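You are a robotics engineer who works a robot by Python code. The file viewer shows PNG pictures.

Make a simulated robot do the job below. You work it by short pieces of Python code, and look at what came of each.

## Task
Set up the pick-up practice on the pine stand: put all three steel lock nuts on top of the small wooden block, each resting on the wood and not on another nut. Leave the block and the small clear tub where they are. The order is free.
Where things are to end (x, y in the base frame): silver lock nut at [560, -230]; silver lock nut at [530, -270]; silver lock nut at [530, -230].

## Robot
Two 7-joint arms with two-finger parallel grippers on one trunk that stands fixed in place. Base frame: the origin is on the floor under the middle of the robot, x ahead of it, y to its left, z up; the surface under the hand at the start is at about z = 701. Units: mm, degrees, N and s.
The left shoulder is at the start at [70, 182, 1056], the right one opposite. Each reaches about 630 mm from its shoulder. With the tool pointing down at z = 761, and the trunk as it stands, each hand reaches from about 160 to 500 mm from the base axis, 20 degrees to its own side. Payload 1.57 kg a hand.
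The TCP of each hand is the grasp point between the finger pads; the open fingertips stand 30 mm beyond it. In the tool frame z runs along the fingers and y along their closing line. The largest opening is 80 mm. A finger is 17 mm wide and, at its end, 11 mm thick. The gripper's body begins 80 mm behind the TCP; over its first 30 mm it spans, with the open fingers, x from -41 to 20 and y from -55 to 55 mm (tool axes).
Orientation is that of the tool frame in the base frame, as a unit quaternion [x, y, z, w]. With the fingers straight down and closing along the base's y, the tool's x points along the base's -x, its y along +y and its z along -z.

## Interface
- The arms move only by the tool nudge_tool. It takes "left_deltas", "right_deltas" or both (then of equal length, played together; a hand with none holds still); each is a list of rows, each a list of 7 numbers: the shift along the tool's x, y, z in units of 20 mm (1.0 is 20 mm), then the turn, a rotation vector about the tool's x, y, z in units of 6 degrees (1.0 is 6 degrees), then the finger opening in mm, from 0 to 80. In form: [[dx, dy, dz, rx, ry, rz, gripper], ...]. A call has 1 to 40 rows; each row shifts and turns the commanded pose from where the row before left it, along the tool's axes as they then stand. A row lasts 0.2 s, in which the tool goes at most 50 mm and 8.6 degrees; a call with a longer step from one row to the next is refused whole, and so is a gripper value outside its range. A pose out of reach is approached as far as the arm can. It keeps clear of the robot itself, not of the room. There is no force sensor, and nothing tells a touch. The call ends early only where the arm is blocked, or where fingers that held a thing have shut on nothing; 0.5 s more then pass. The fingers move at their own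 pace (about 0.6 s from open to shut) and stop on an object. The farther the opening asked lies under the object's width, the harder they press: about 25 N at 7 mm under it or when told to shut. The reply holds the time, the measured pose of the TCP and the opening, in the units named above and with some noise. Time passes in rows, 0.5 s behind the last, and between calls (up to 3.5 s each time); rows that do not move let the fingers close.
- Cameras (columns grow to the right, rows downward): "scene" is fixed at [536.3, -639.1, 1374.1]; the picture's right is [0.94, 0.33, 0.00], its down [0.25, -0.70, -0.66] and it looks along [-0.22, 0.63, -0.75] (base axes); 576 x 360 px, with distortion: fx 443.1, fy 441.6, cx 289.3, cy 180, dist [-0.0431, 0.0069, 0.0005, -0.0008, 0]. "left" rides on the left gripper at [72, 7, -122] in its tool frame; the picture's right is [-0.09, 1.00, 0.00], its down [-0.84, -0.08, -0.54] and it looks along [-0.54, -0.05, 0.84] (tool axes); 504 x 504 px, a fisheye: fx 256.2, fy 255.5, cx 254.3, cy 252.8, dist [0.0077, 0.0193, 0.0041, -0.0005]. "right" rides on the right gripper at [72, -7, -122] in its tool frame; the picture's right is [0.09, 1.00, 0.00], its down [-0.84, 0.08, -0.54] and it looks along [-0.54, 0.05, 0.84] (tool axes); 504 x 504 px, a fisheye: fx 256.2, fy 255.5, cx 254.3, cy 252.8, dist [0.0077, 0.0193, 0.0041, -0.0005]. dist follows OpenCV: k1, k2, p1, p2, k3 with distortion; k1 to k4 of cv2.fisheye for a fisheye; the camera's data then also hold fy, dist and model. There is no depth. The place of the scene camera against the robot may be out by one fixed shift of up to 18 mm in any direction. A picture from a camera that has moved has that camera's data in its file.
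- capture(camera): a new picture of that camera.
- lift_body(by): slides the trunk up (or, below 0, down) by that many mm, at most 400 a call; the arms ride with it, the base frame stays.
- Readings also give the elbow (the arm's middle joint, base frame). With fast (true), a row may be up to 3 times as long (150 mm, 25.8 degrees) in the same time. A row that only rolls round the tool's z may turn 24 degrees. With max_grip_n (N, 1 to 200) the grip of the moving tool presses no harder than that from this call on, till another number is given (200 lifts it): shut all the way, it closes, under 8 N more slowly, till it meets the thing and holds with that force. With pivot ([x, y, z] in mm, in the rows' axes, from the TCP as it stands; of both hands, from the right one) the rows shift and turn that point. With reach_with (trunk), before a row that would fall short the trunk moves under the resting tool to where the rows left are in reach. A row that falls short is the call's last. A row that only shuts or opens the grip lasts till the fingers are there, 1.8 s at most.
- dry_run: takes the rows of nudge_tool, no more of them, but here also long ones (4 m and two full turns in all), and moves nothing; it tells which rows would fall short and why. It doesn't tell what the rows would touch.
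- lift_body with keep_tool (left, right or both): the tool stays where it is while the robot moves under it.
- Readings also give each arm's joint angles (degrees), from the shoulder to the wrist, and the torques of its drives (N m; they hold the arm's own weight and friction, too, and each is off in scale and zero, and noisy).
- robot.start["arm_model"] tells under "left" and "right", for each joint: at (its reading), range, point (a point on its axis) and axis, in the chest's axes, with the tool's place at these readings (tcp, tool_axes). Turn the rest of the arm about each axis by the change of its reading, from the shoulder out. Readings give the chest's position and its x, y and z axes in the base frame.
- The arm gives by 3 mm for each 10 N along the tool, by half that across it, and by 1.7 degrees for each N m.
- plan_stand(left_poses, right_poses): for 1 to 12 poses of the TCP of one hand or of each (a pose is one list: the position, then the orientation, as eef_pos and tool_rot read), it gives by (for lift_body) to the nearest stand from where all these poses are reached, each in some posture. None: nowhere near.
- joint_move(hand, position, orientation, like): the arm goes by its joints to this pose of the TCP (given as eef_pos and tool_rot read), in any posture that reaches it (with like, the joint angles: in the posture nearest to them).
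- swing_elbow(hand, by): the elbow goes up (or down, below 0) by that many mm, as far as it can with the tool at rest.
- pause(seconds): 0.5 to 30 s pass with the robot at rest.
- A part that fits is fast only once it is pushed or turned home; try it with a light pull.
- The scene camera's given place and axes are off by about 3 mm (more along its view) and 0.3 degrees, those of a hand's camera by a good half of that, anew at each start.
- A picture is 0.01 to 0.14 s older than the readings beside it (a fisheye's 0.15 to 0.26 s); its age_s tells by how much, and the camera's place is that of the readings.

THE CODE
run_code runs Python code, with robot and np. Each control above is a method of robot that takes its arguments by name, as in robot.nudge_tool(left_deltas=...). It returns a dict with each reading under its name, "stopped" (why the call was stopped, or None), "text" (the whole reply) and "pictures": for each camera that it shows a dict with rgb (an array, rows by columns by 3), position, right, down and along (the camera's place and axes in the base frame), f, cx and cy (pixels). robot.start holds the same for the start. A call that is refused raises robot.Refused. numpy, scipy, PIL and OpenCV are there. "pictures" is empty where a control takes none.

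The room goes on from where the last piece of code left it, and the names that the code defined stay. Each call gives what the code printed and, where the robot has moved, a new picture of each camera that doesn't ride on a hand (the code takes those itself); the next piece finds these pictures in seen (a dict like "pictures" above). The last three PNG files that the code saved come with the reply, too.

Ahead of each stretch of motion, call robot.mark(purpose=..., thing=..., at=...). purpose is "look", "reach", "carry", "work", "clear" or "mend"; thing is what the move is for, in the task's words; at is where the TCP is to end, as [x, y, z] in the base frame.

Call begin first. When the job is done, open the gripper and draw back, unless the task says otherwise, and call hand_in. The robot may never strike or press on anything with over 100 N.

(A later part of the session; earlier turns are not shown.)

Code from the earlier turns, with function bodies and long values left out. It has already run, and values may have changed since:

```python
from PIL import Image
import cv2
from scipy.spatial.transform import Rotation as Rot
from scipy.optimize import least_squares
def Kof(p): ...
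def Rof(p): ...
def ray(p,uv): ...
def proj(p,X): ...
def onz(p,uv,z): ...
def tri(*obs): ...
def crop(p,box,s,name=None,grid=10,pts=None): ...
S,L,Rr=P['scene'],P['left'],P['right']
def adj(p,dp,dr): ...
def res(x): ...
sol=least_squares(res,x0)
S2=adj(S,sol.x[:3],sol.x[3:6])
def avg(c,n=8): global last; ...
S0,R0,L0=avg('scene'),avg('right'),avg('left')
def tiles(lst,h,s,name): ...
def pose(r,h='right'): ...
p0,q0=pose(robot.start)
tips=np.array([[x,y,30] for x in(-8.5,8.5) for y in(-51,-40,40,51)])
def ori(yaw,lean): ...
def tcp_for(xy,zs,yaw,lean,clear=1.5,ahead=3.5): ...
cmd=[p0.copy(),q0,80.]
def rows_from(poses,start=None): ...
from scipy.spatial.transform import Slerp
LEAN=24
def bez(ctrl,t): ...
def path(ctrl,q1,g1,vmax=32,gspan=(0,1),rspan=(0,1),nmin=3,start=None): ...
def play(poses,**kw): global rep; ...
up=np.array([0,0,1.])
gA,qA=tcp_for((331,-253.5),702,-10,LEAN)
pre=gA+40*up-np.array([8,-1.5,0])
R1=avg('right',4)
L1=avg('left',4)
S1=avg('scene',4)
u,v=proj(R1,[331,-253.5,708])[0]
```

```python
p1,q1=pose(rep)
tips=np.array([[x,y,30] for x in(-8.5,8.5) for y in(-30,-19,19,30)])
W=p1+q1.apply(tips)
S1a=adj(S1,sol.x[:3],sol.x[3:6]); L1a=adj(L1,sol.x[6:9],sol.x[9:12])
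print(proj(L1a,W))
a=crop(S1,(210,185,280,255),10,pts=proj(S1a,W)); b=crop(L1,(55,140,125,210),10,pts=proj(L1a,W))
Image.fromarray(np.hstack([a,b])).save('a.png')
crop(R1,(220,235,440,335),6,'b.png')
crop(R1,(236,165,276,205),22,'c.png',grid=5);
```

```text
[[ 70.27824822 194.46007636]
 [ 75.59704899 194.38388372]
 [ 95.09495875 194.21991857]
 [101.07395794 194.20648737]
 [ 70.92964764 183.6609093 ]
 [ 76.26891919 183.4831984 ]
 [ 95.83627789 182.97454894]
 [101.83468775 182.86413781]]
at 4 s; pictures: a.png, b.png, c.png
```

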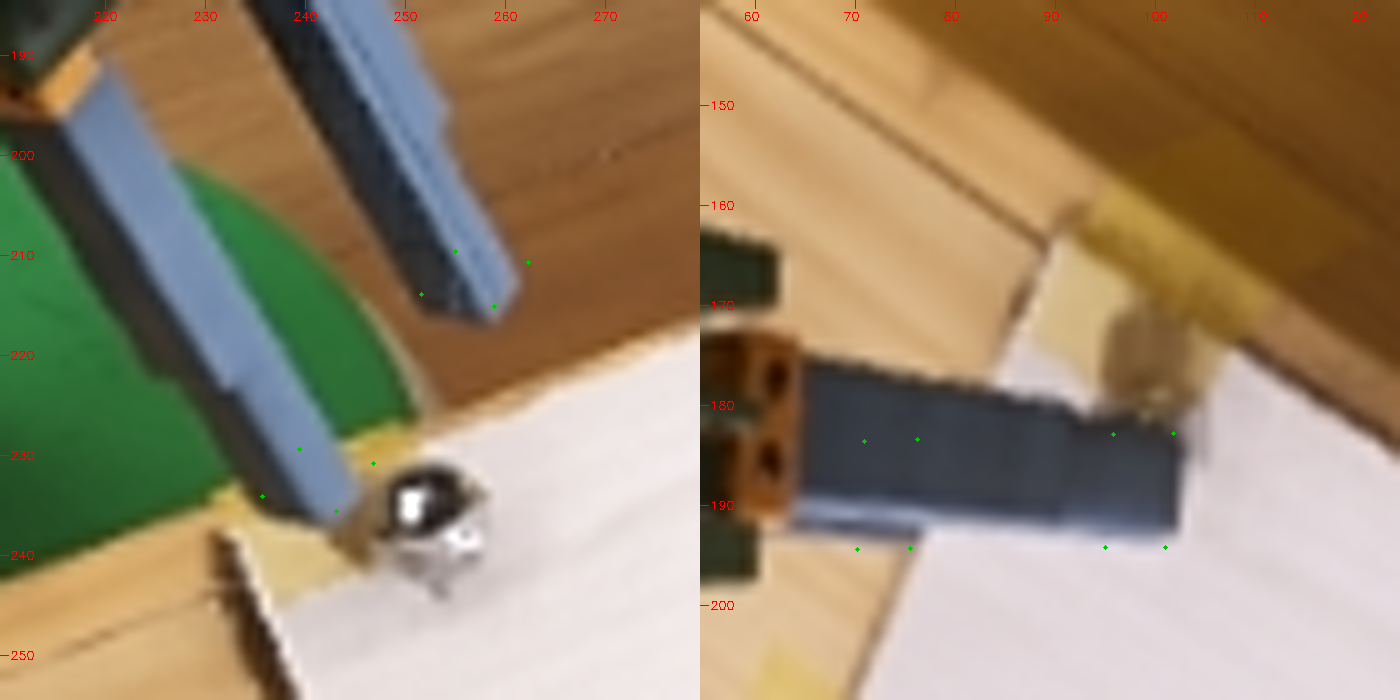

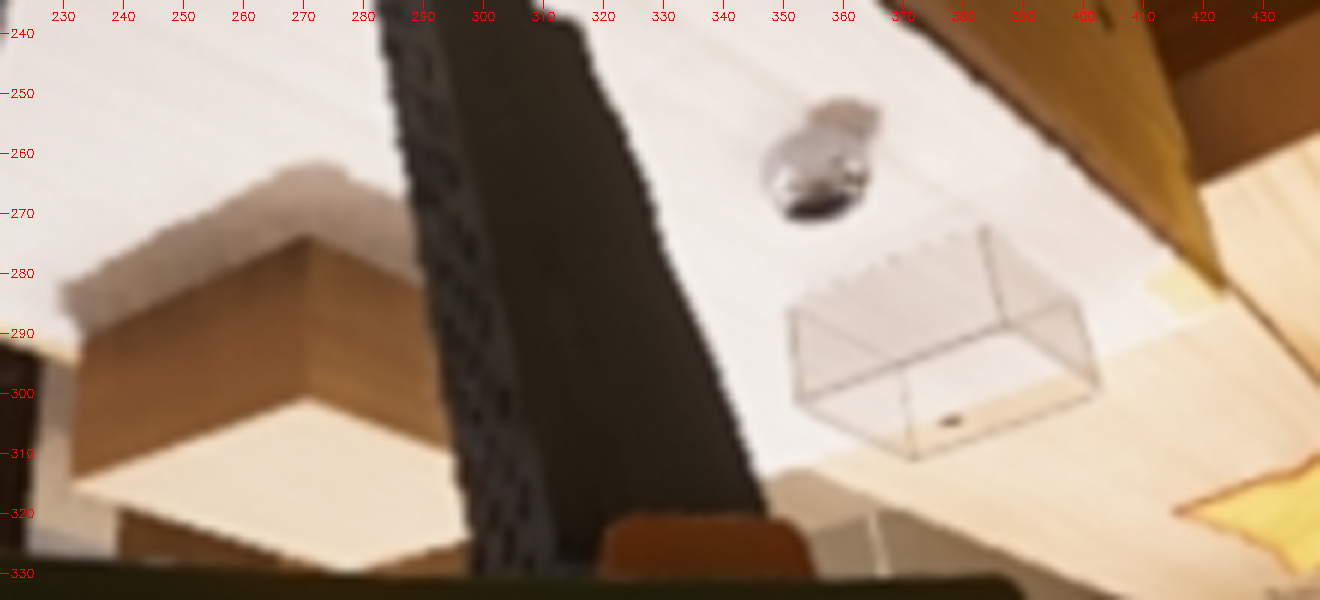

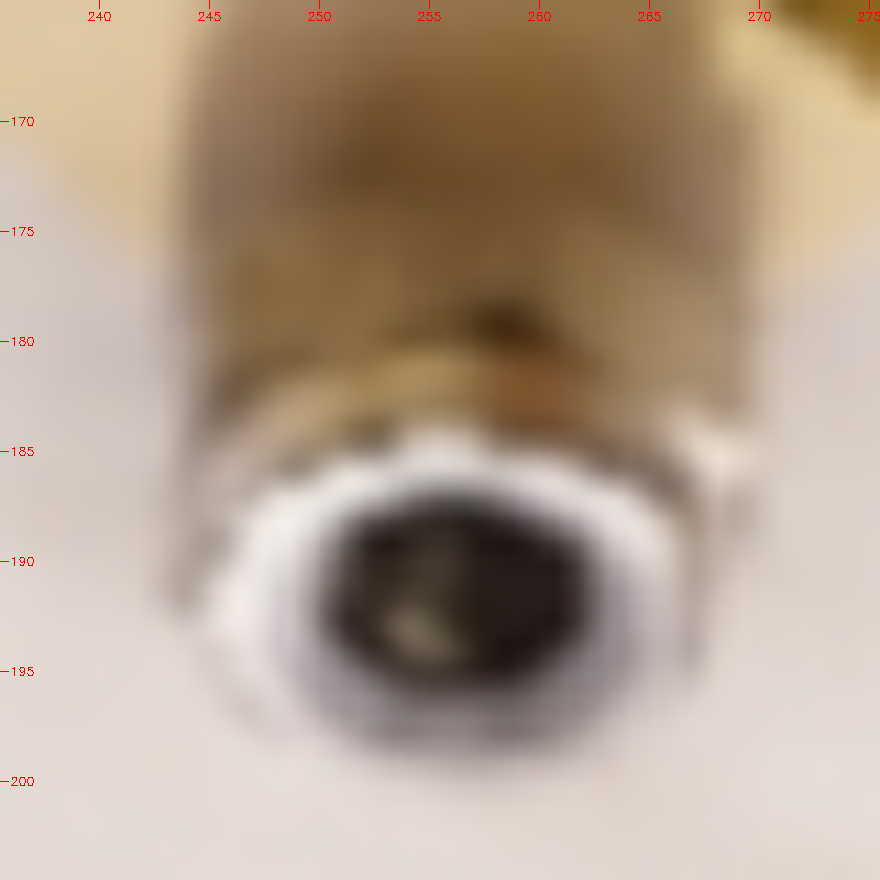

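```python
views={'S':(S,None),'L':(L,None),'R0':(R0,(p0,q0)),'R1':(R1,(p1,q1))}
ob={
'speck':{'S':(310.4,295),'L':(94.2,250.5),'R0':(267.5,248.7)},
'blk1':{'S':(335,247),'L':(121,267),'R0':(307,270.2),'R1':(270.7,300.7)},
'blk2':{'S':(358,286),'L':(107,290.7),'R0':(274.4,288.4),'R1':(231.3,315.3)},
'blk3':{'S':(384.5,229.5),'R0':(329,298.5)},
'blk4':{'S':(408.5,265.5),'R1':(277,330)},
'blk1b':{'S':(333.8,258.5),'L':(128.4,256.2),'R0':(304.2,260),'R1':(270.7,273.5)},
'blk2b':{'S':(355.7,296.7),'R1':(233,290.3)},
'corner':{'S':(393,170.5),'L':(259,270.5),'R0':(393.8,286),'R1':(424,283)},
'pc':{'S':(232.7,237.3),'L':(90.5,163),'R0':(315,168.5),'R1':(238,143.5)},
'tape':{'S':(237.3,244.8),'L':(87,173),'R0':(307,176.7),'R1':(223.6,163)},
'knot':{'S':(159.7,345.5),'R0':(188,143),'L':(12,175),'R1':(20.3,160.5)},
'hole':{'S':(407.9,136.8),'R0':(431.7,281.2),'R1':(482.7,262.7)},
'tub1':{'S':(355.7,189.5),'R1':(387,288.3)},
'tub2':{'S':(371.5,209),'R1':(352.5,301.5)},
'Atop':{'S':(252,234.6),'R0':(317.8,190.6),'L':(97.5,184),'R1':(256.2,191.9)},
'Btop':{'S':(290.4,298.6),'R0':(257.3,239.3),'L':(78,243.3)},
'Ctop':{'S':(334.8,207.7),'R1':(355,268.3)},
}
# tip observations: (view, pose view, near(1)/far(0), y, uv)
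tob=[('R0','R0',1,-40,(191.7,201.7)),('R0','R0',1,40,(315.5,212)),('R0','R0',0,-40,(192.5,222)),('R0','R0',0,40,(310.7,232)),
('R1','R1',1,-19,(223.5,204)),('R1','R1',1,19,(284.3,209)),('R1','R1',0,-19,(223.3,225)),('R1','R1',0,19,(280.7,229.5)),
('S','R1',1,19,(251.6,215.8)),('S','R1',0,19,(259.3,217)),('L','R1',1,29,(102.5,181.7)),('L','R1',0,29,(102.2,193))]
paper=['speck','blk1b','blk2b','corner','pc','tape']; btop=['blk1','blk2','blk3','blk4']; ntop=['Atop','Btop','Ctop']; ntop2=[]
def bundle():
    keys=list(ob); vs=list(views); nv=len(vs); o=6*nv
    X0=np.concatenate([tri(*[(views[c][0],uv) for c,uv in ob[k].items()])[0] for k in keys])
    x0=np.r_[np.zeros(o+6),8.5,-8.5,30,702,740,12,X0]
    def cams(x):
        cs={};ps={}
        for i,v in enumerate(vs):
            p,ps_=views[v]; d=x[6*i:6*i+6]
            if ps_ is None: cs[v]=adj(p,d[:3],d[3:]); continue
            tp,tq=ps_; m=adj(p,tq.apply(x[o:o+3]),tq.apply(x[o+3:o+6])); dR=Rot.from_rotvec(np.radians(d[3:]))
            arm=m['position']-tp
            cs[v]=adj(m,d[:3]+dR.apply(arm)-arm,d[3:]); ps[v]=(tp+d[:3],dR*tq)
        return cs,ps
    def res(x):
        cs,ps=cams(x); r=[]
        for i,v in enumerate(vs):
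            sg={'S':(12,.3),'L':(1.5,.22)}.get(v,(.35,.12)); r+=list(x[6*i:6*i+6]/np.repeat(sg,3))
        r+=list(x[o:o+6]/np.repeat((1.5,.17),3)); xn,xf,zt,zp,zb,hn=x[o+6:o+12]
        r+=[(xn-8.5)/1,(xf+8.5)/1,(zt-30)/1]
        for j,k in enumerate(keys):
            X=x[o+12+3*j:o+15+3*j]
            for c,uv in ob[k].items(): r+=list((proj(cs[c],X)[0]-uv)/.5)
            if k in paper: r.append((X[2]-zp)/.4)
            if k in btop: r.append((X[2]-zb)/.3)
            if k in ntop: r.append((X[2]-zp-hn)/.3)
            if k in ntop2: r.append((X[2]-zb-hn)/.3)
        for v,pv,n,y,uv in tob:
            r+=list((proj(cs[v],ps[pv][0]+ps[pv][1].apply([xn if n else xf,y,zt]))[0]-uv)/.8)
        return np.array(r)
    s=least_squares(res,x0,loss='soft_l1',f_scale=2); sd=np.sqrt(np.diag(np.linalg.inv(s.jac.T@s.jac)))
    print('cost',s.cost,len(s.fun)-len(x0)); print(s.x[:o+6].reshape(-1,6).round(2)); print('xn xf zt zp zb hn',s.x[o+6:o+12].round(2),sd[o+6:o+12].round(2))
    F={k:s.x[o+12+3*j:o+15+3*j] for j,k in enumerate(keys)}
    print({k:v.round(1).tolist() for k,v in F.items()})
    return F,*cams(s.x),s.x[o:o+12]
F,cs,ps,par=bundle()
for v in ps: print(v,ps[v][0].round(1),(ps[v][0]+ps[v][1].apply([par[6],0,par[8]])).round(1))
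print(cmd[0],cmd[0]+cmd[1].apply([8.5,0,30]))
```

```text
cost 35.405929757336764 89
[[ 3.110e+00 -8.710e+00 -1.653e+01  3.000e-02  8.000e-02 -7.000e-02]
 [-5.300e-01 -7.200e-01 -6.600e-01  5.000e-02  1.000e-01 -7.000e-02]
 [ 3.000e-02  4.000e-02  2.000e-02 -4.000e-02 -0.000e+00  8.000e-02]
 [-0.000e+00  1.000e-02  3.000e-02  9.000e-02 -3.000e-02 -7.000e-02]
 [-2.100e+00  1.140e+00 -1.200e-01 -5.000e-02 -1.100e-01  2.000e-02]]
xn xf zt zp zb hn [  7.99  -7.4   29.67 705.87 743.57  11.84] [0.72 0.73 0.81 1.1  1.09 0.63]
{'speck': [459.6, -322.8, 705.8], 'blk1': [476.7, -247.0, 743.5], 'blk2': [528.5, -302.9, 743.5], 'blk3': [545.9, -184.8, 743.6], 'blk4': [596.4, -241.6, 743.7], 'blk1b': [477.9, -247.1, 706.3], 'blk2b': [528.8, -302.7, 705.8], 'corner': [533.4, -8.4, 705.6], 'pc': [295.4, -261.6, 705.7], 'tape': [310.8, -274.2, 706.1], 'knot': [271.4, -474.3, 698.6], 'hole': [546.5, 152.3, 664.1], 'tub1': [477.4, -103.0, 732.4], 'tub2': [515.2, -139.0, 732.1], 'Atop': [330.8, -252.1, 717.7], 'Btop': [433.6, -345.0, 717.7], 'Ctop': [450.7, -149.1, 717.7]}
R0 [ 273.8 -366.8  998.5] [ 265.8 -366.7  968.8]
R1 [ 314.9 -250.3  774. ] [ 319.5 -251.1  743.7]
[ 315.1836174  -250.62176086  774.3636252 ] [ 319.55317286 -251.39223138  743.5       ]
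at 4 s; pictures: none, as the robot has not moved
```

```python
def hexov(p,c,zs,yaws,h=18,s=11,name='a.png',af=19):
    u,v=proj(p,[c[0],c[1],zs+6])[0]; x0,y0=int(u)-h,int(v)-h; ims=[]
    for yw in yaws:
        im=crop(p,(x0,y0,x0+2*h,y0+2*h),s,grid=0)
        if yw is not None:
            a=np.radians(yw+60*np.arange(6)); r=af/2/np.cos(np.pi/6)
            T=lambda X:((proj(p,X)-[x0,y0]+.5)*s).astype(np.int32)
            lo=T(np.c_[c[0]+r*np.cos(a),c[1]+r*np.sin(a),0*a+zs+.5]); hi=T(np.c_[c[0]+r*np.cos(a),c[1]+r*np.sin(a),0*a+zs+8])
            cv2.polylines(im,[hi],True,(0,200,0),1)
            for l_,h_ in zip(lo,hi): cv2.line(im,tuple(map(int,l_)),tuple(map(int,h_)),(0,0,255),1)
            t=np.linspace(0,6.28,30); cv2.polylines(im,[T(np.c_[c[0]+5*np.cos(t),c[1]+5*np.sin(t),0*t+zs+12])],True,(255,0,0),1)
            cv2.putText(im,str(yw),(5,20),0,.6,(255,0,0),1)
        ims.append(im)
    Image.fromarray(np.hstack(ims)).save(name)
hexov(cs['R1'],F['Atop'],705.9,[None,-5,-15,-25])
hexov(dict(cs['S'],rgb=S0['rgb']),F['Atop'],705.9,[None,-5,-15,-25],h=10,s=19,name='b.png')
hexov(cs['R1'],F['Ctop'],705.9,[None,0,-15,-30],h=13,s=15,name='c.png')
```

```text
at 4 s; pictures: a.png, b.png, c.png
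```

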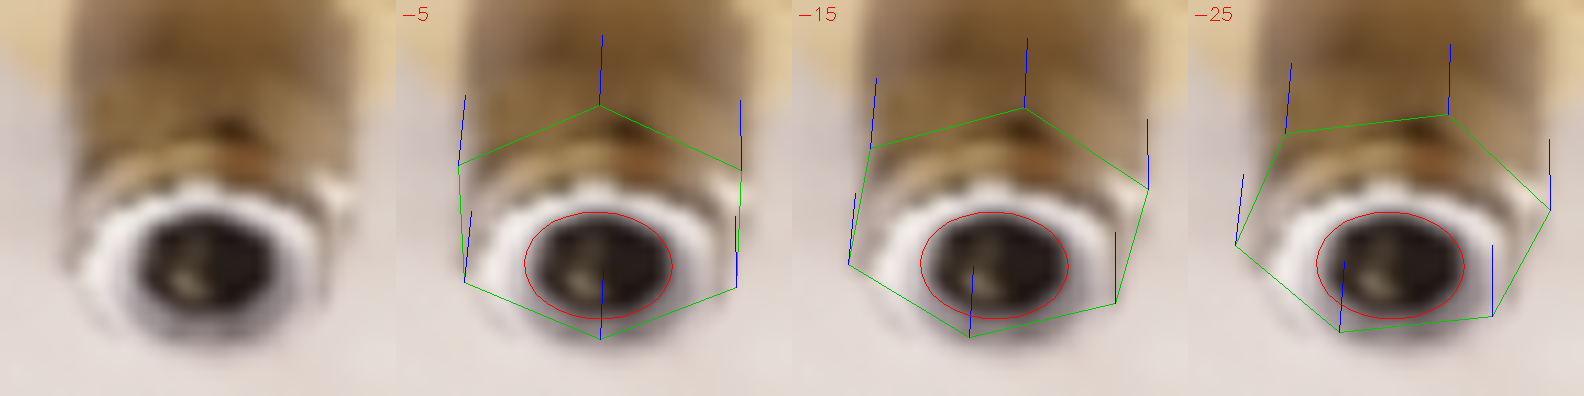

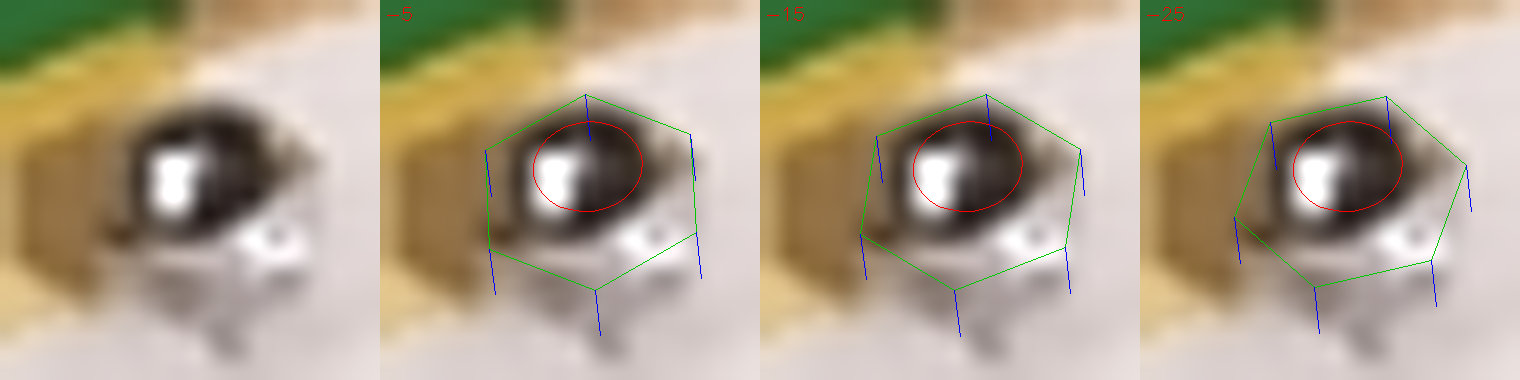

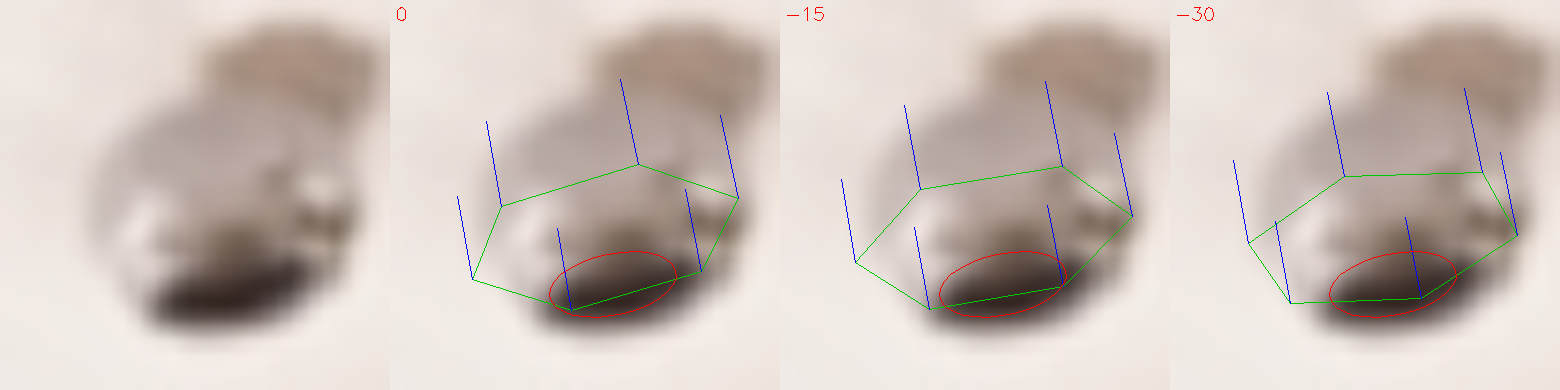

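```python
ZP,ZB=705.9,743.6
gA,qA=tcp_for(F['Atop'],ZP,-15,LEAN,clear=1.5)
robot.mark(purpose='reach',thing='silver lock nut',at=gA.tolist())
play(path([gA+15*up,gA],qA,38,vmax=12))
def cal(p,tq): return adj(p,tq.apply(par[:3]),tq.apply(par[3:6]))
def scal(p): return dict(cs['S'],rgb=p['rgb'])
def lcal(p): return dict(cs['L'],rgb=p['rgb'])
def look(X,name='a.png'):
    tp,tq=pose(rep); Rraw=avg('right',4); Rn=cal(Rraw,tq); Sn=scal(avg('scene',4)); Ln=lcal(avg('left',4))
    ims=[]
    for p,h,s in((Rn,50,6),(Sn,25,12),(Ln,25,12)):
        u,v=proj(p,X)[0].astype(int); ims.append(crop(p,(u-h,v-h,u+h,v+h),s,pts=proj(p,X)))
    Image.fromarray(np.hstack(ims)).save(name); return Rraw,Rn,Sn,Ln
_=look(F['Atop'])
```

```text
t 5.2 stopped None pos [ 321.3 -251.2  739.1] err [-1.9 -1.2  0.8] [-0.1   0.26  0.16] grip 37.8
[1.1, 60.2, -28.3, 131.2, 29.1, -81.4, 64.6] [1.84, 3.73, 1.75, 1.74, -0.13, 0.31, -0.01] [92.0, -368.5, 937.9] [1.7, -1.4, 1055.7]
at 5 s; pictures: scene, a.png
```

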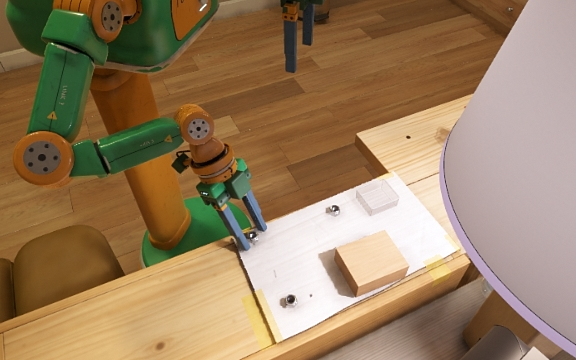

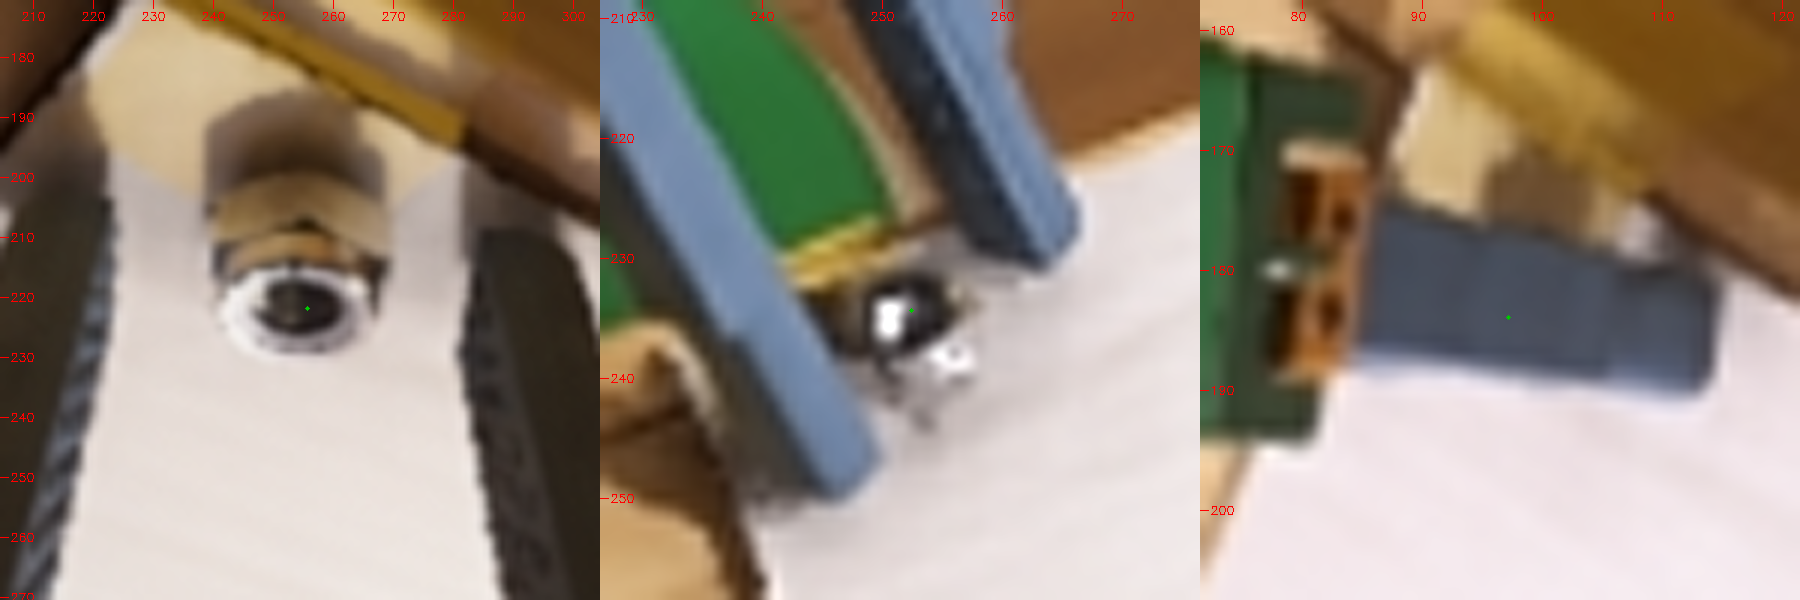

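```python
play([(cmd[0],cmd[1],0)])
Rg=look(F['Atop'])
```

```text
t 6.0 stopped None pos [ 321.2 -251.2  739. ] err [-2.  -1.2  0.7] [ 0.07 -0.1   0.22] grip 18.1
[0.4, 60.7, -28.0, 131.4, 28.8, -80.5, 65.0] [1.7, 3.19, 1.56, 1.98, -0.36, 0.26, 0.03] [93.4, -369.0, 940.0] [1.9, -1.2, 1055.7]
at 6 s; pictures: scene, a.png
```

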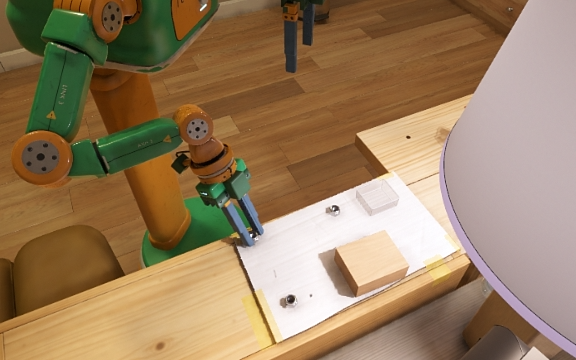

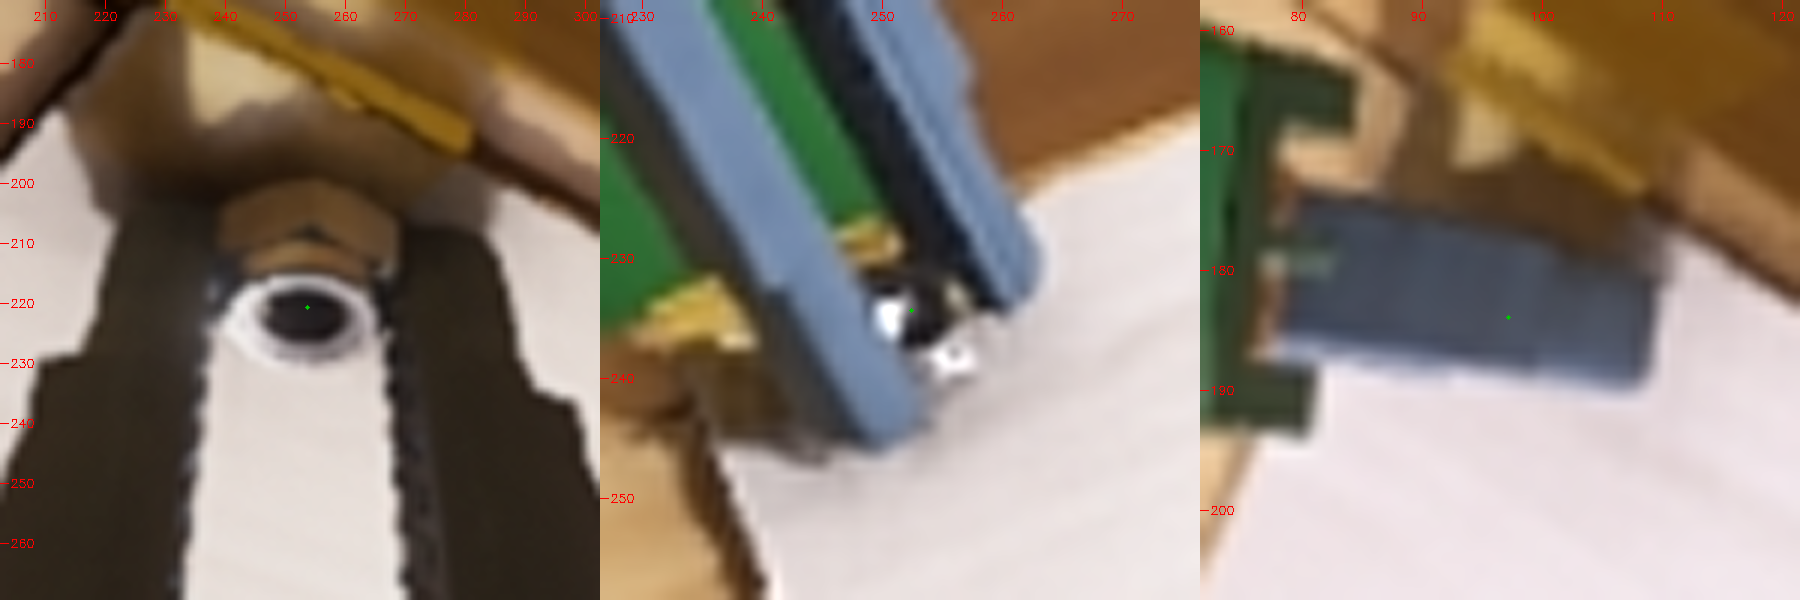

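```python
def place_pose(xy,yaw,fwd,h):
    f=np.array([np.cos(np.radians(yaw)),np.sin(np.radians(yaw)),0])
    return np.array([xy[0],xy[1],ZB+h])-fwd*f,ori(yaw,LEAN)
hA=pose(rep)[0][2]-ZP
t1,qt1=place_pose((560,-230),-8,9.3,hA)
pp=path([cmd[0]+85*up,t1+65*up-[25,0,0],t1+10*up],qt1,0,rspan=(.1,.9))
print([p[0].round().tolist() for p in pp]); d=robot.dry_run(right_deltas=rows_from(pp))['text']; print(d)
if 'every row' in d:
    robot.mark(purpose='carry',thing='silver lock nut',at=t1.tolist())
    play(pp)
    V=look(np.array([560,-230,ZB+22]))
    crop(V[1],(160,130,350,290),6,'b.png',pts=proj(V[1],[F[k] for k in btop+['blk1b','blk2b']]))
```

```text
[[323.0, -250.0, 743.0], [326.0, -250.0, 755.0], [336.0, -249.0, 772.0], [354.0, -247.0, 789.0], [379.0, -244.0, 802.0], [409.0, -241.0, 811.0], [440.0, -238.0, 817.0], [470.0, -235.0, 818.0], [499.0, -233.0, 815.0], [523.0, -231.0, 809.0], [540.0, -229.0, 800.0], [549.0, -229.0, 791.0], [551.0, -229.0, 787.0]]
every row is in reach
t 9.7 stopped None pos [ 549.9 -228.2  787.3] err [-0.9  0.5  0.6] [-0.04  0.28  0.01] grip 18.1
[61.2, 20.5, -39.8, 48.5, 35.5, -74.8, 21.2] [5.86, 1.51, 1.37, 2.55, -0.05, 0.22, 0.03] [261.7, -243.4, 971.8] [3.3, -0.7, 1056.0]
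at 10 s; pictures: scene, a.png, b.png
```

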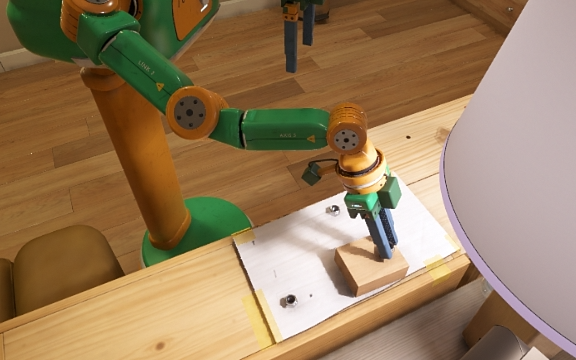

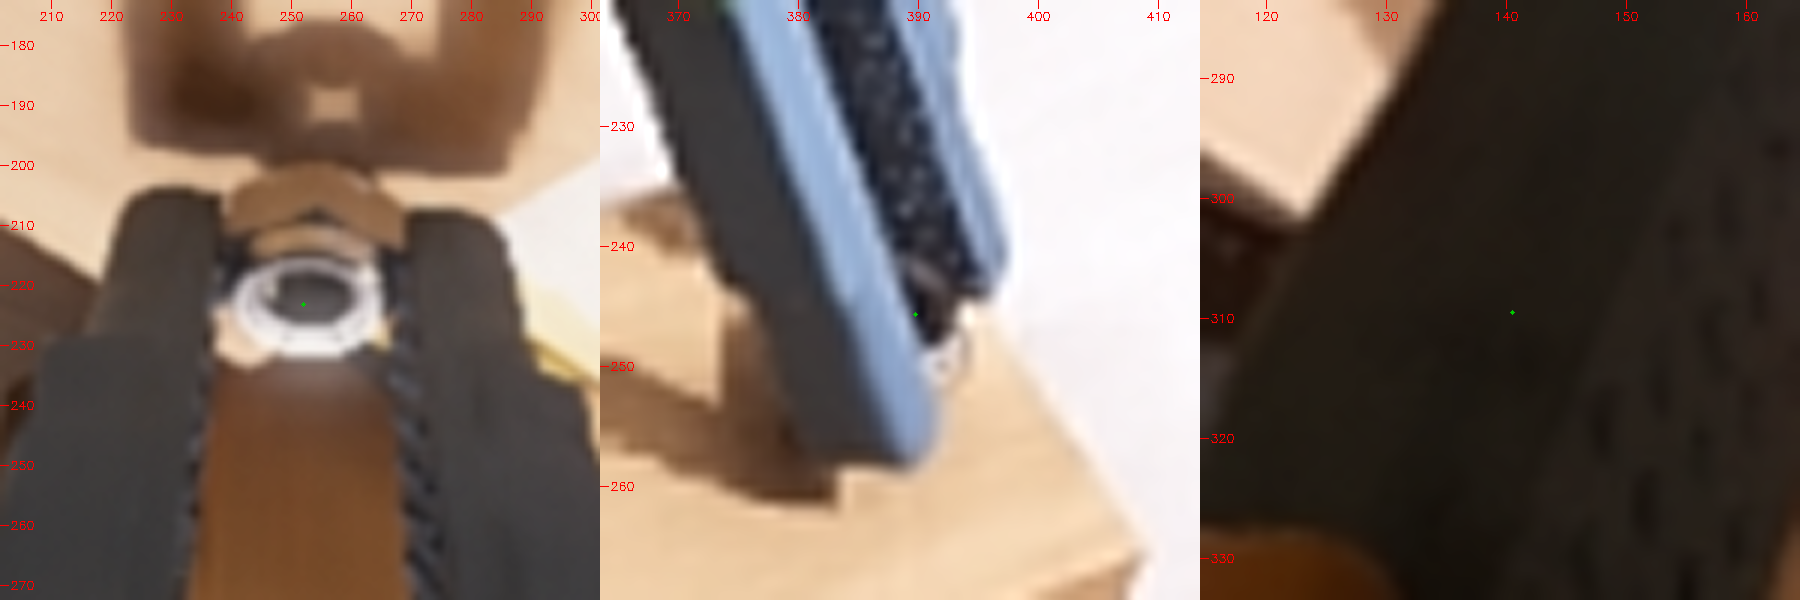

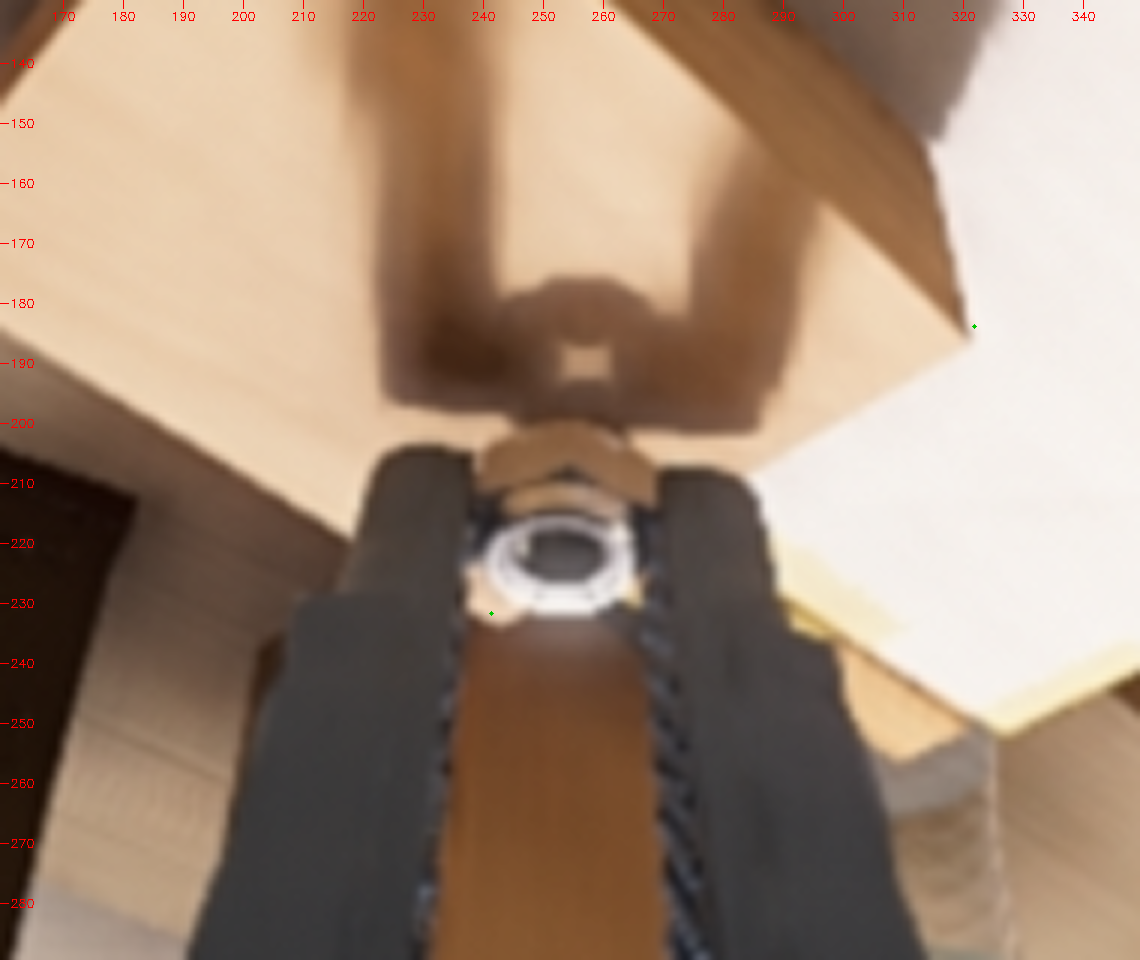

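```python
R2raw=V[0]; p2,q2=pose(rep)
crop(V[1],(110,50,350,250),5,'b.png',pts=proj(V[1],[F[k] for k in btop+['blk1b','blk2b','speck']]))
print(proj(V[1],[F[k] for k in btop+['blk1b','blk2b','speck','Btop','Ctop']]))
crop(V[1],(0,0,504,504),2,'a.png',grid=20);
```

```text
[[208.63620035  81.47769242]
 [139.76194815 169.86461351]
 [321.97384128 183.90993752]
 [241.4069908  231.72196775]
 [219.94087774  64.55008556]
 [157.15045774 139.55328146]
 [102.60484157  59.88047403]
 [ 51.78324851  38.59975274]
 [395.36381579  30.87581301]]
at 10 s; pictures: b.png, a.png
```

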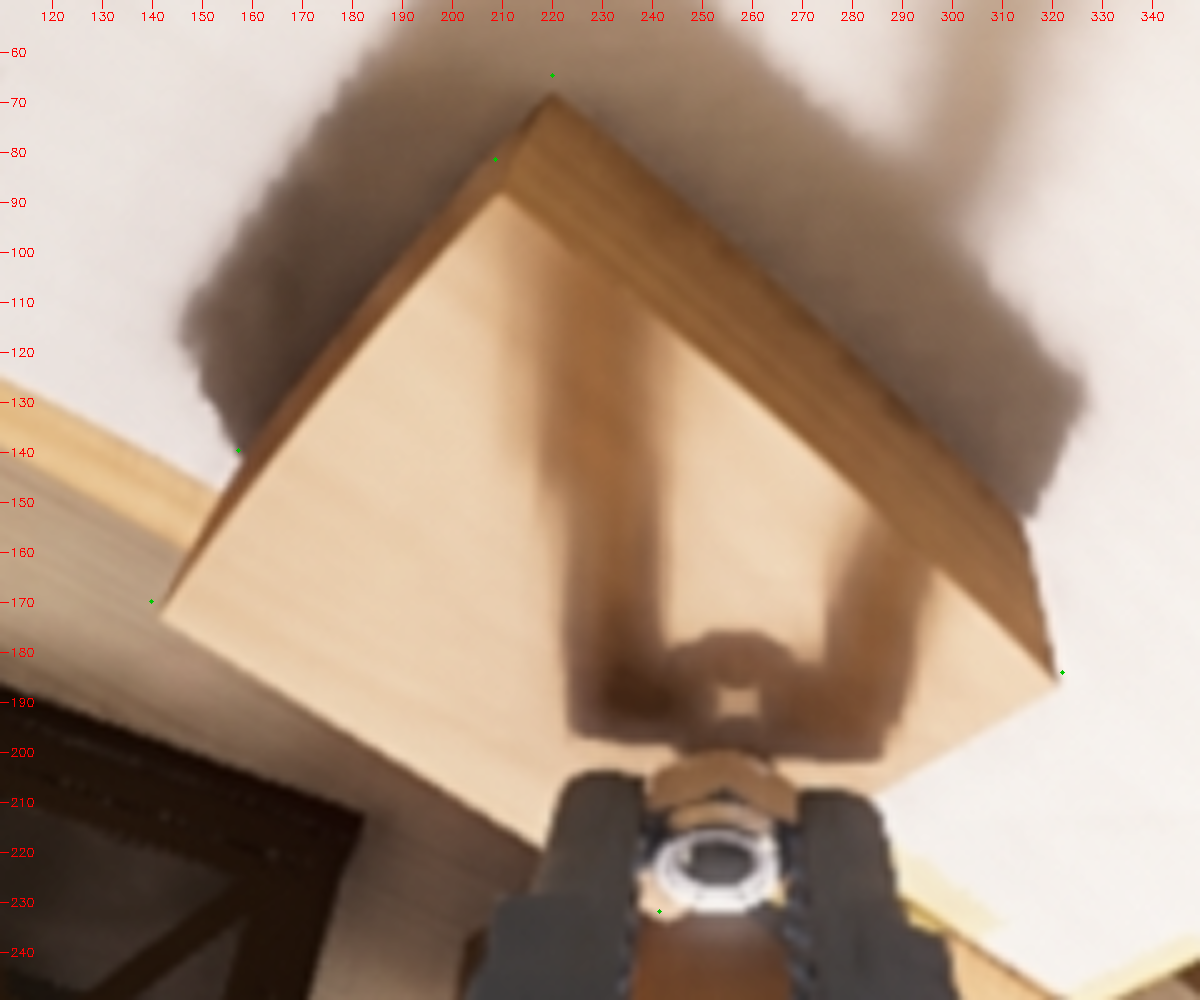

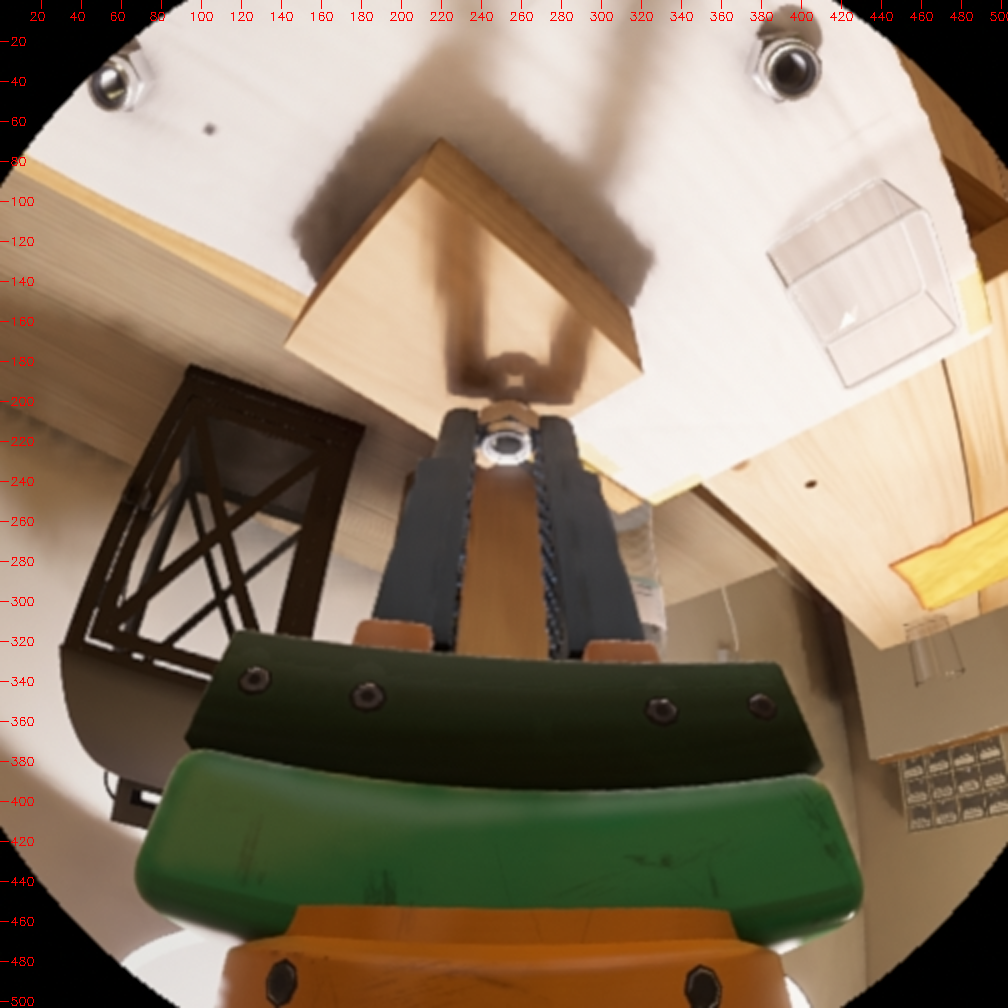

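```python
views['R2']=(R2raw,(p2,q2))
for k,uv in {'blk1':(209.5,88),'blk2':(141.5,172.7),'blk3':(321.6,186.3),'blk4':(242.5,234.2),'blk1b':(220,68),'blk2b':(158,142),'speck':(104.4,64.4),'Btop':(54.5,42.7),'Ctop':(396,35.5),'tub2':(383.3,127),'corner':(496,166)}.items(): ob[k]['R2']=uv
ob['held']={'S':(390.3,245),'R2':(253,222.3)}
tob+= [('S','R2',0,9,(395.3,244.7))]
F,cs,ps,par=bundle()
for v in ps: print(v,ps[v][0].round(1),(ps[v][0]+ps[v][1].apply([par[6],0,par[8]])).round(1))
hexov(cs['R2'],F['Btop'],par[3+6],[None,5,15,25],h=22,s=9,af=18.3)
hexov(cs['R2'],F['Ctop'],par[3+6],[None,0,-10,-20],h=24,s=8,name='b.png',af=18.3)
```

```text
cost 104.49866877547942 114
[[ 4.750e+00 -1.096e+01 -1.450e+01  3.000e-02  1.200e-01 -1.200e-01]
 [-6.500e-01  3.600e-01  5.600e-01  9.000e-02  4.000e-02 -7.000e-02]
 [ 9.000e-02 -2.000e-02  1.500e-01 -2.000e-02 -1.000e-01  5.000e-02]
 [ 3.800e-01 -4.000e-02 -9.000e-02  1.000e-01 -1.000e-02 -6.000e-02]
 [-4.900e-01  5.000e-02 -8.000e-02 -9.000e-02  8.000e-02 -3.000e-02]
 [-1.270e+00  1.500e+00 -7.100e-01  8.000e-02 -1.500e-01  4.000e-02]]
xn xf zt zp zb hn [  8.24  -7.27  30.15 705.06 742.77  11.62] [0.69 0.72 0.8  0.98 0.98 0.55]
{'speck': [461.3, -323.5, 705.0], 'blk1': [479.0, -247.2, 742.7], 'blk2': [530.4, -303.4, 742.7], 'blk3': [547.5, -184.5, 742.7], 'blk4': [599.0, -241.4, 742.9], 'blk1b': [479.1, -247.4, 705.5], 'blk2b': [530.3, -303.3, 705.0], 'corner': [536.1, -6.9, 704.9], 'pc': [295.6, -261.8, 704.8], 'tape': [311.1, -274.4, 705.2], 'knot': [271.3, -475.6, 698.1], 'hole': [548.6, 154.3, 662.3], 'tub1': [478.8, -102.2, 731.4], 'tub2': [504.0, -150.0, 735.2], 'Atop': [331.4, -252.2, 716.7], 'Btop': [435.0, -345.5, 716.6], 'Ctop': [452.0, -147.8, 716.7], 'held': [561.4, -229.4, 762.8]}
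R0 [ 273.9 -366.8  998.6] [ 265.7 -366.8  968.5]
R1 [ 315.3 -250.3  773.9] [ 319.9 -251.1  743. ]
R2 [ 549.4 -228.1  787.2] [ 553.9 -228.9  756.3]
at 10 s; pictures: a.png, b.png
```

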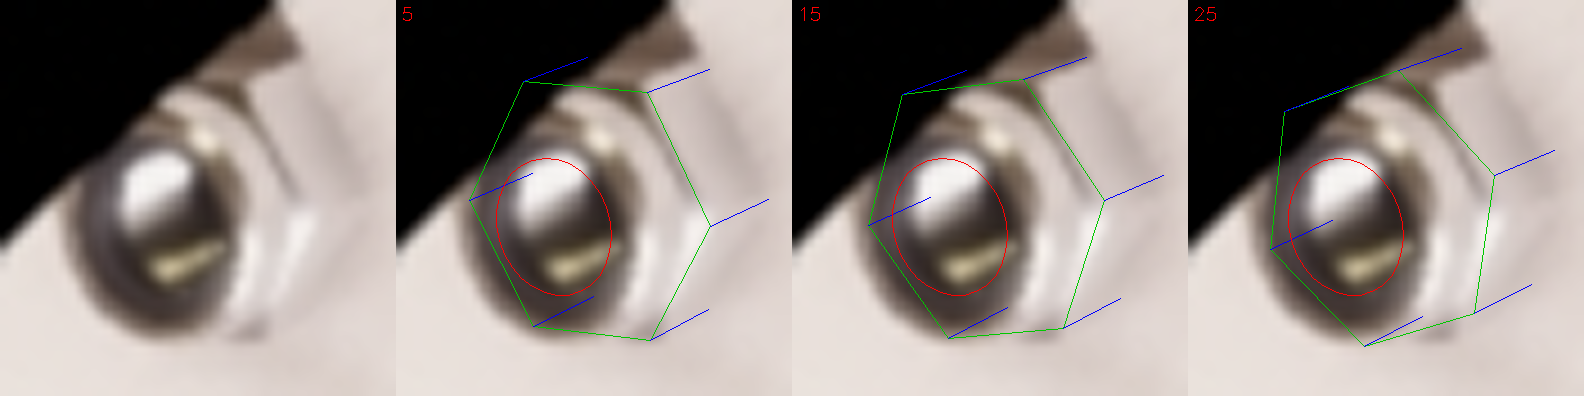

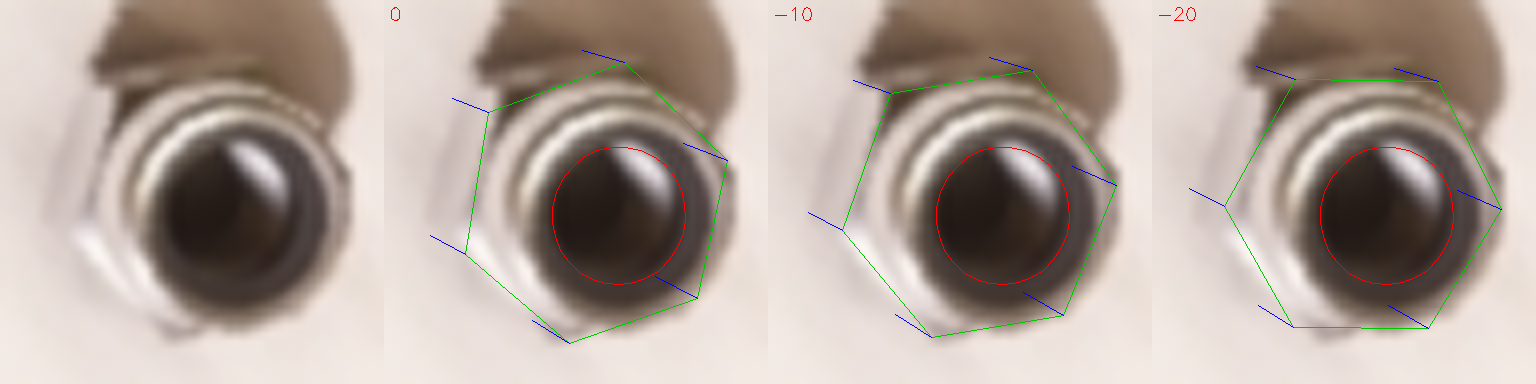

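```python
del ob['tub2']['R2']; del ob['held']
F,cs,ps,par=bundle()
play(path([t1-[0,0,.3]],qt1,0,vmax=5))
V=look(np.array([560,-230,ZB+12]))
```

```text
cost 45.93487558322413 111
[[ 4.400e+00 -1.083e+01 -1.299e+01  0.000e+00  4.000e-02 -9.000e-02]
 [-6.900e-01  3.200e-01  6.200e-01  1.000e-01  2.000e-02 -5.000e-02]
 [ 8.000e-02 -4.000e-02  1.400e-01 -3.000e-02 -8.000e-02  5.000e-02]
 [ 3.900e-01  5.000e-02  3.000e-02  1.100e-01 -3.000e-02 -6.000e-02]
 [-4.600e-01 -2.000e-02 -2.000e-01 -8.000e-02  4.000e-02 -1.000e-02]
 [-1.160e+00  1.320e+00 -5.100e-01  3.000e-02 -2.100e-01  2.000e-02]]
xn xf zt zp zb hn [  8.23  -7.3   30.14 705.25 743.03  11.59] [0.69 0.71 0.8  0.97 0.97 0.55]
{'speck': [461.6, -323.3, 705.2], 'blk1': [479.0, -247.2, 743.0], 'blk2': [530.3, -303.1, 743.0], 'blk3': [547.4, -184.6, 743.0], 'blk4': [599.0, -241.3, 743.2], 'blk1b': [479.2, -247.4, 705.8], 'blk2b': [530.4, -303.1, 705.2], 'corner': [536.2, -6.8, 705.1], 'pc': [295.7, -261.7, 704.9], 'tape': [311.2, -274.3, 705.4], 'knot': [271.6, -475.5, 698.0], 'hole': [548.8, 154.8, 662.7], 'tub1': [479.0, -101.9, 731.7], 'tub2': [517.1, -138.3, 731.5], 'Atop': [331.5, -252.1, 716.8], 'Btop': [435.3, -345.3, 716.8], 'Ctop': [452.1, -148.1, 716.9]}
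t 10.6 stopped None pos [ 548.5 -228.   776.1] err [-2.3  0.7 -0.3] [-0.04  0.28  0.01] grip 18.1
[60.1, 20.1, -40.0, 47.7, 35.1, -73.0, 21.2] [5.35, 1.38, 1.12, 2.35, 0.08, 0.14, 0.02] [260.4, -242.8, 965.8] [3.1, -0.6, 1056.0]
at 11 s; pictures: scene, a.png
```

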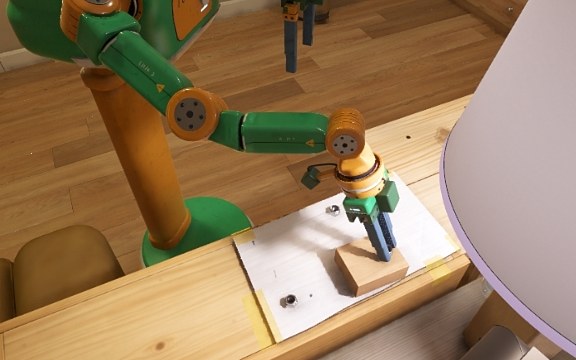

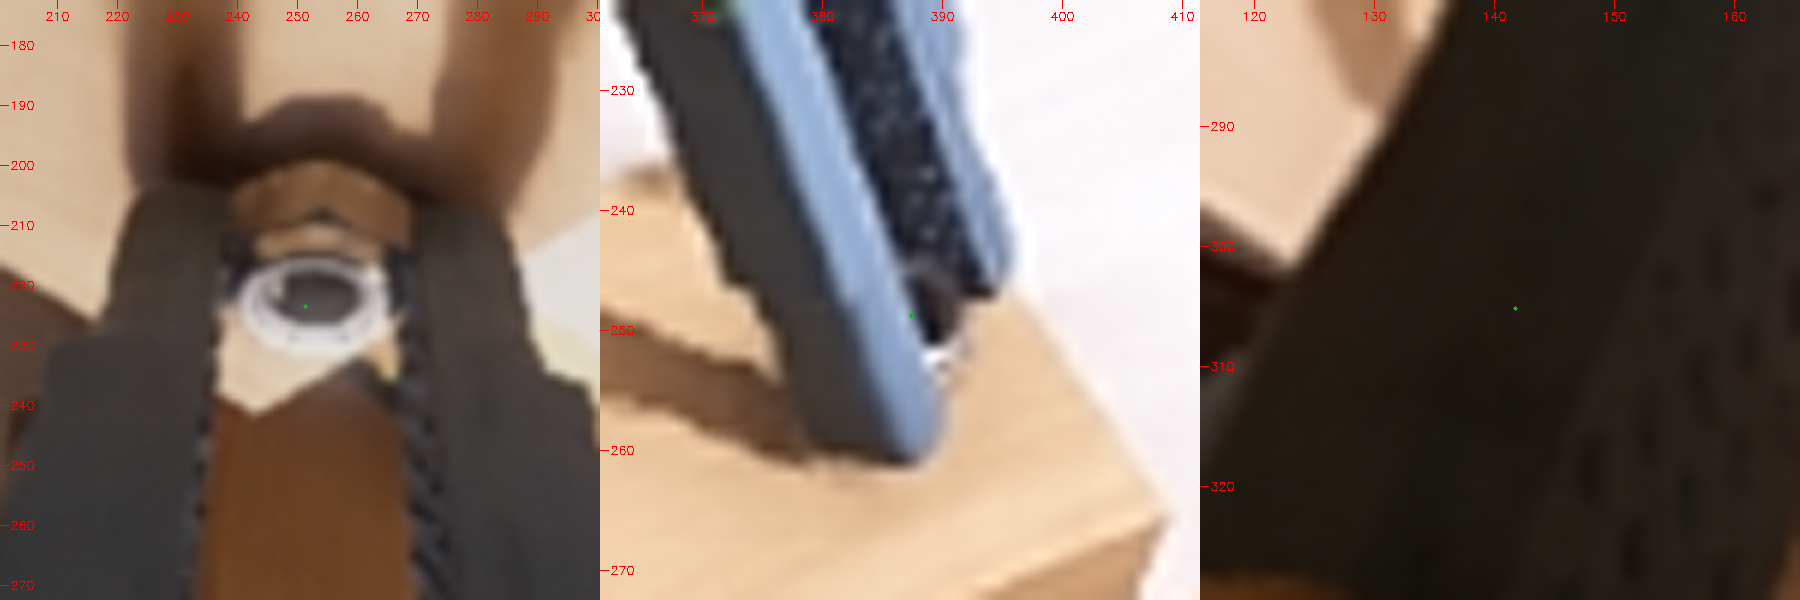

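```python
ZP,ZB=705.3,743.0
robot.mark(purpose='clear',thing='silver lock nut',at=cmd[0].tolist())
play([(cmd[0],cmd[1],36)])
V=look(np.array([560,-230,ZB+12]),'b.png')
gC,qC=tcp_for(F['Ctop'],ZP,-7,LEAN,clear=2.2,ahead=3)
pp=path([cmd[0]+60*up-[12,0,0],gC+105*up,gC+45*up,gC],qC,36,vmax=24)
print([p[0].round().tolist() for p in pp]); d=robot.dry_run(right_deltas=rows_from(pp))['text']; print(d)
if 'every row' in d and rep['right_gripper_width']>32:
    robot.mark(purpose='reach',thing='silver lock nut',at=gC.tolist())
    play(pp)
    V=look(F['Ctop'])
```

```text
t 11.1 stopped None pos [ 548.4 -228.3  776. ] err [-2.4  0.4 -0.4] [0.05 0.27 0.15] grip 36.2
[60.3, 20.0, -39.9, 47.0, 35.2, -72.8, 20.9] [5.45, 0.38, 0.94, 2.07, 0.02, 0.19, 0.06] [258.6, -242.2, 968.5] [3.1, -1.7, 1057.2]
[[550.0, -229.0, 779.0], [547.0, -228.0, 787.0], [541.0, -224.0, 798.0], [530.0, -217.0, 809.0], [516.0, -206.0, 817.0], [500.0, -193.0, 820.0], [483.0, -179.0, 819.0], [467.0, -166.0, 811.0], [455.0, -156.0, 797.0], [448.0, -150.0, 779.0], [446.0, -148.0, 763.0], [445.0, -147.0, 750.0], [445.0, -147.0, 741.0], [445.0, -147.0, 738.0]]
every row is in reach
t 15.1 stopped None pos [ 443.4 -147.2  738.9] err [-1.3  0.   0.5] [-0.17 -0.16  0.05] grip 36.2
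[36.3, 26.8, -46.6, 95.6, 25.1, -87.0, 50.3] [4.72, 0.97, 1.84, 2.28, -0.44, 0.23, -0.01] [201.8, -266.8, 902.9] [2.2, -0.8, 1056.6]
at 15 s; pictures: scene, b.png, a.png
```

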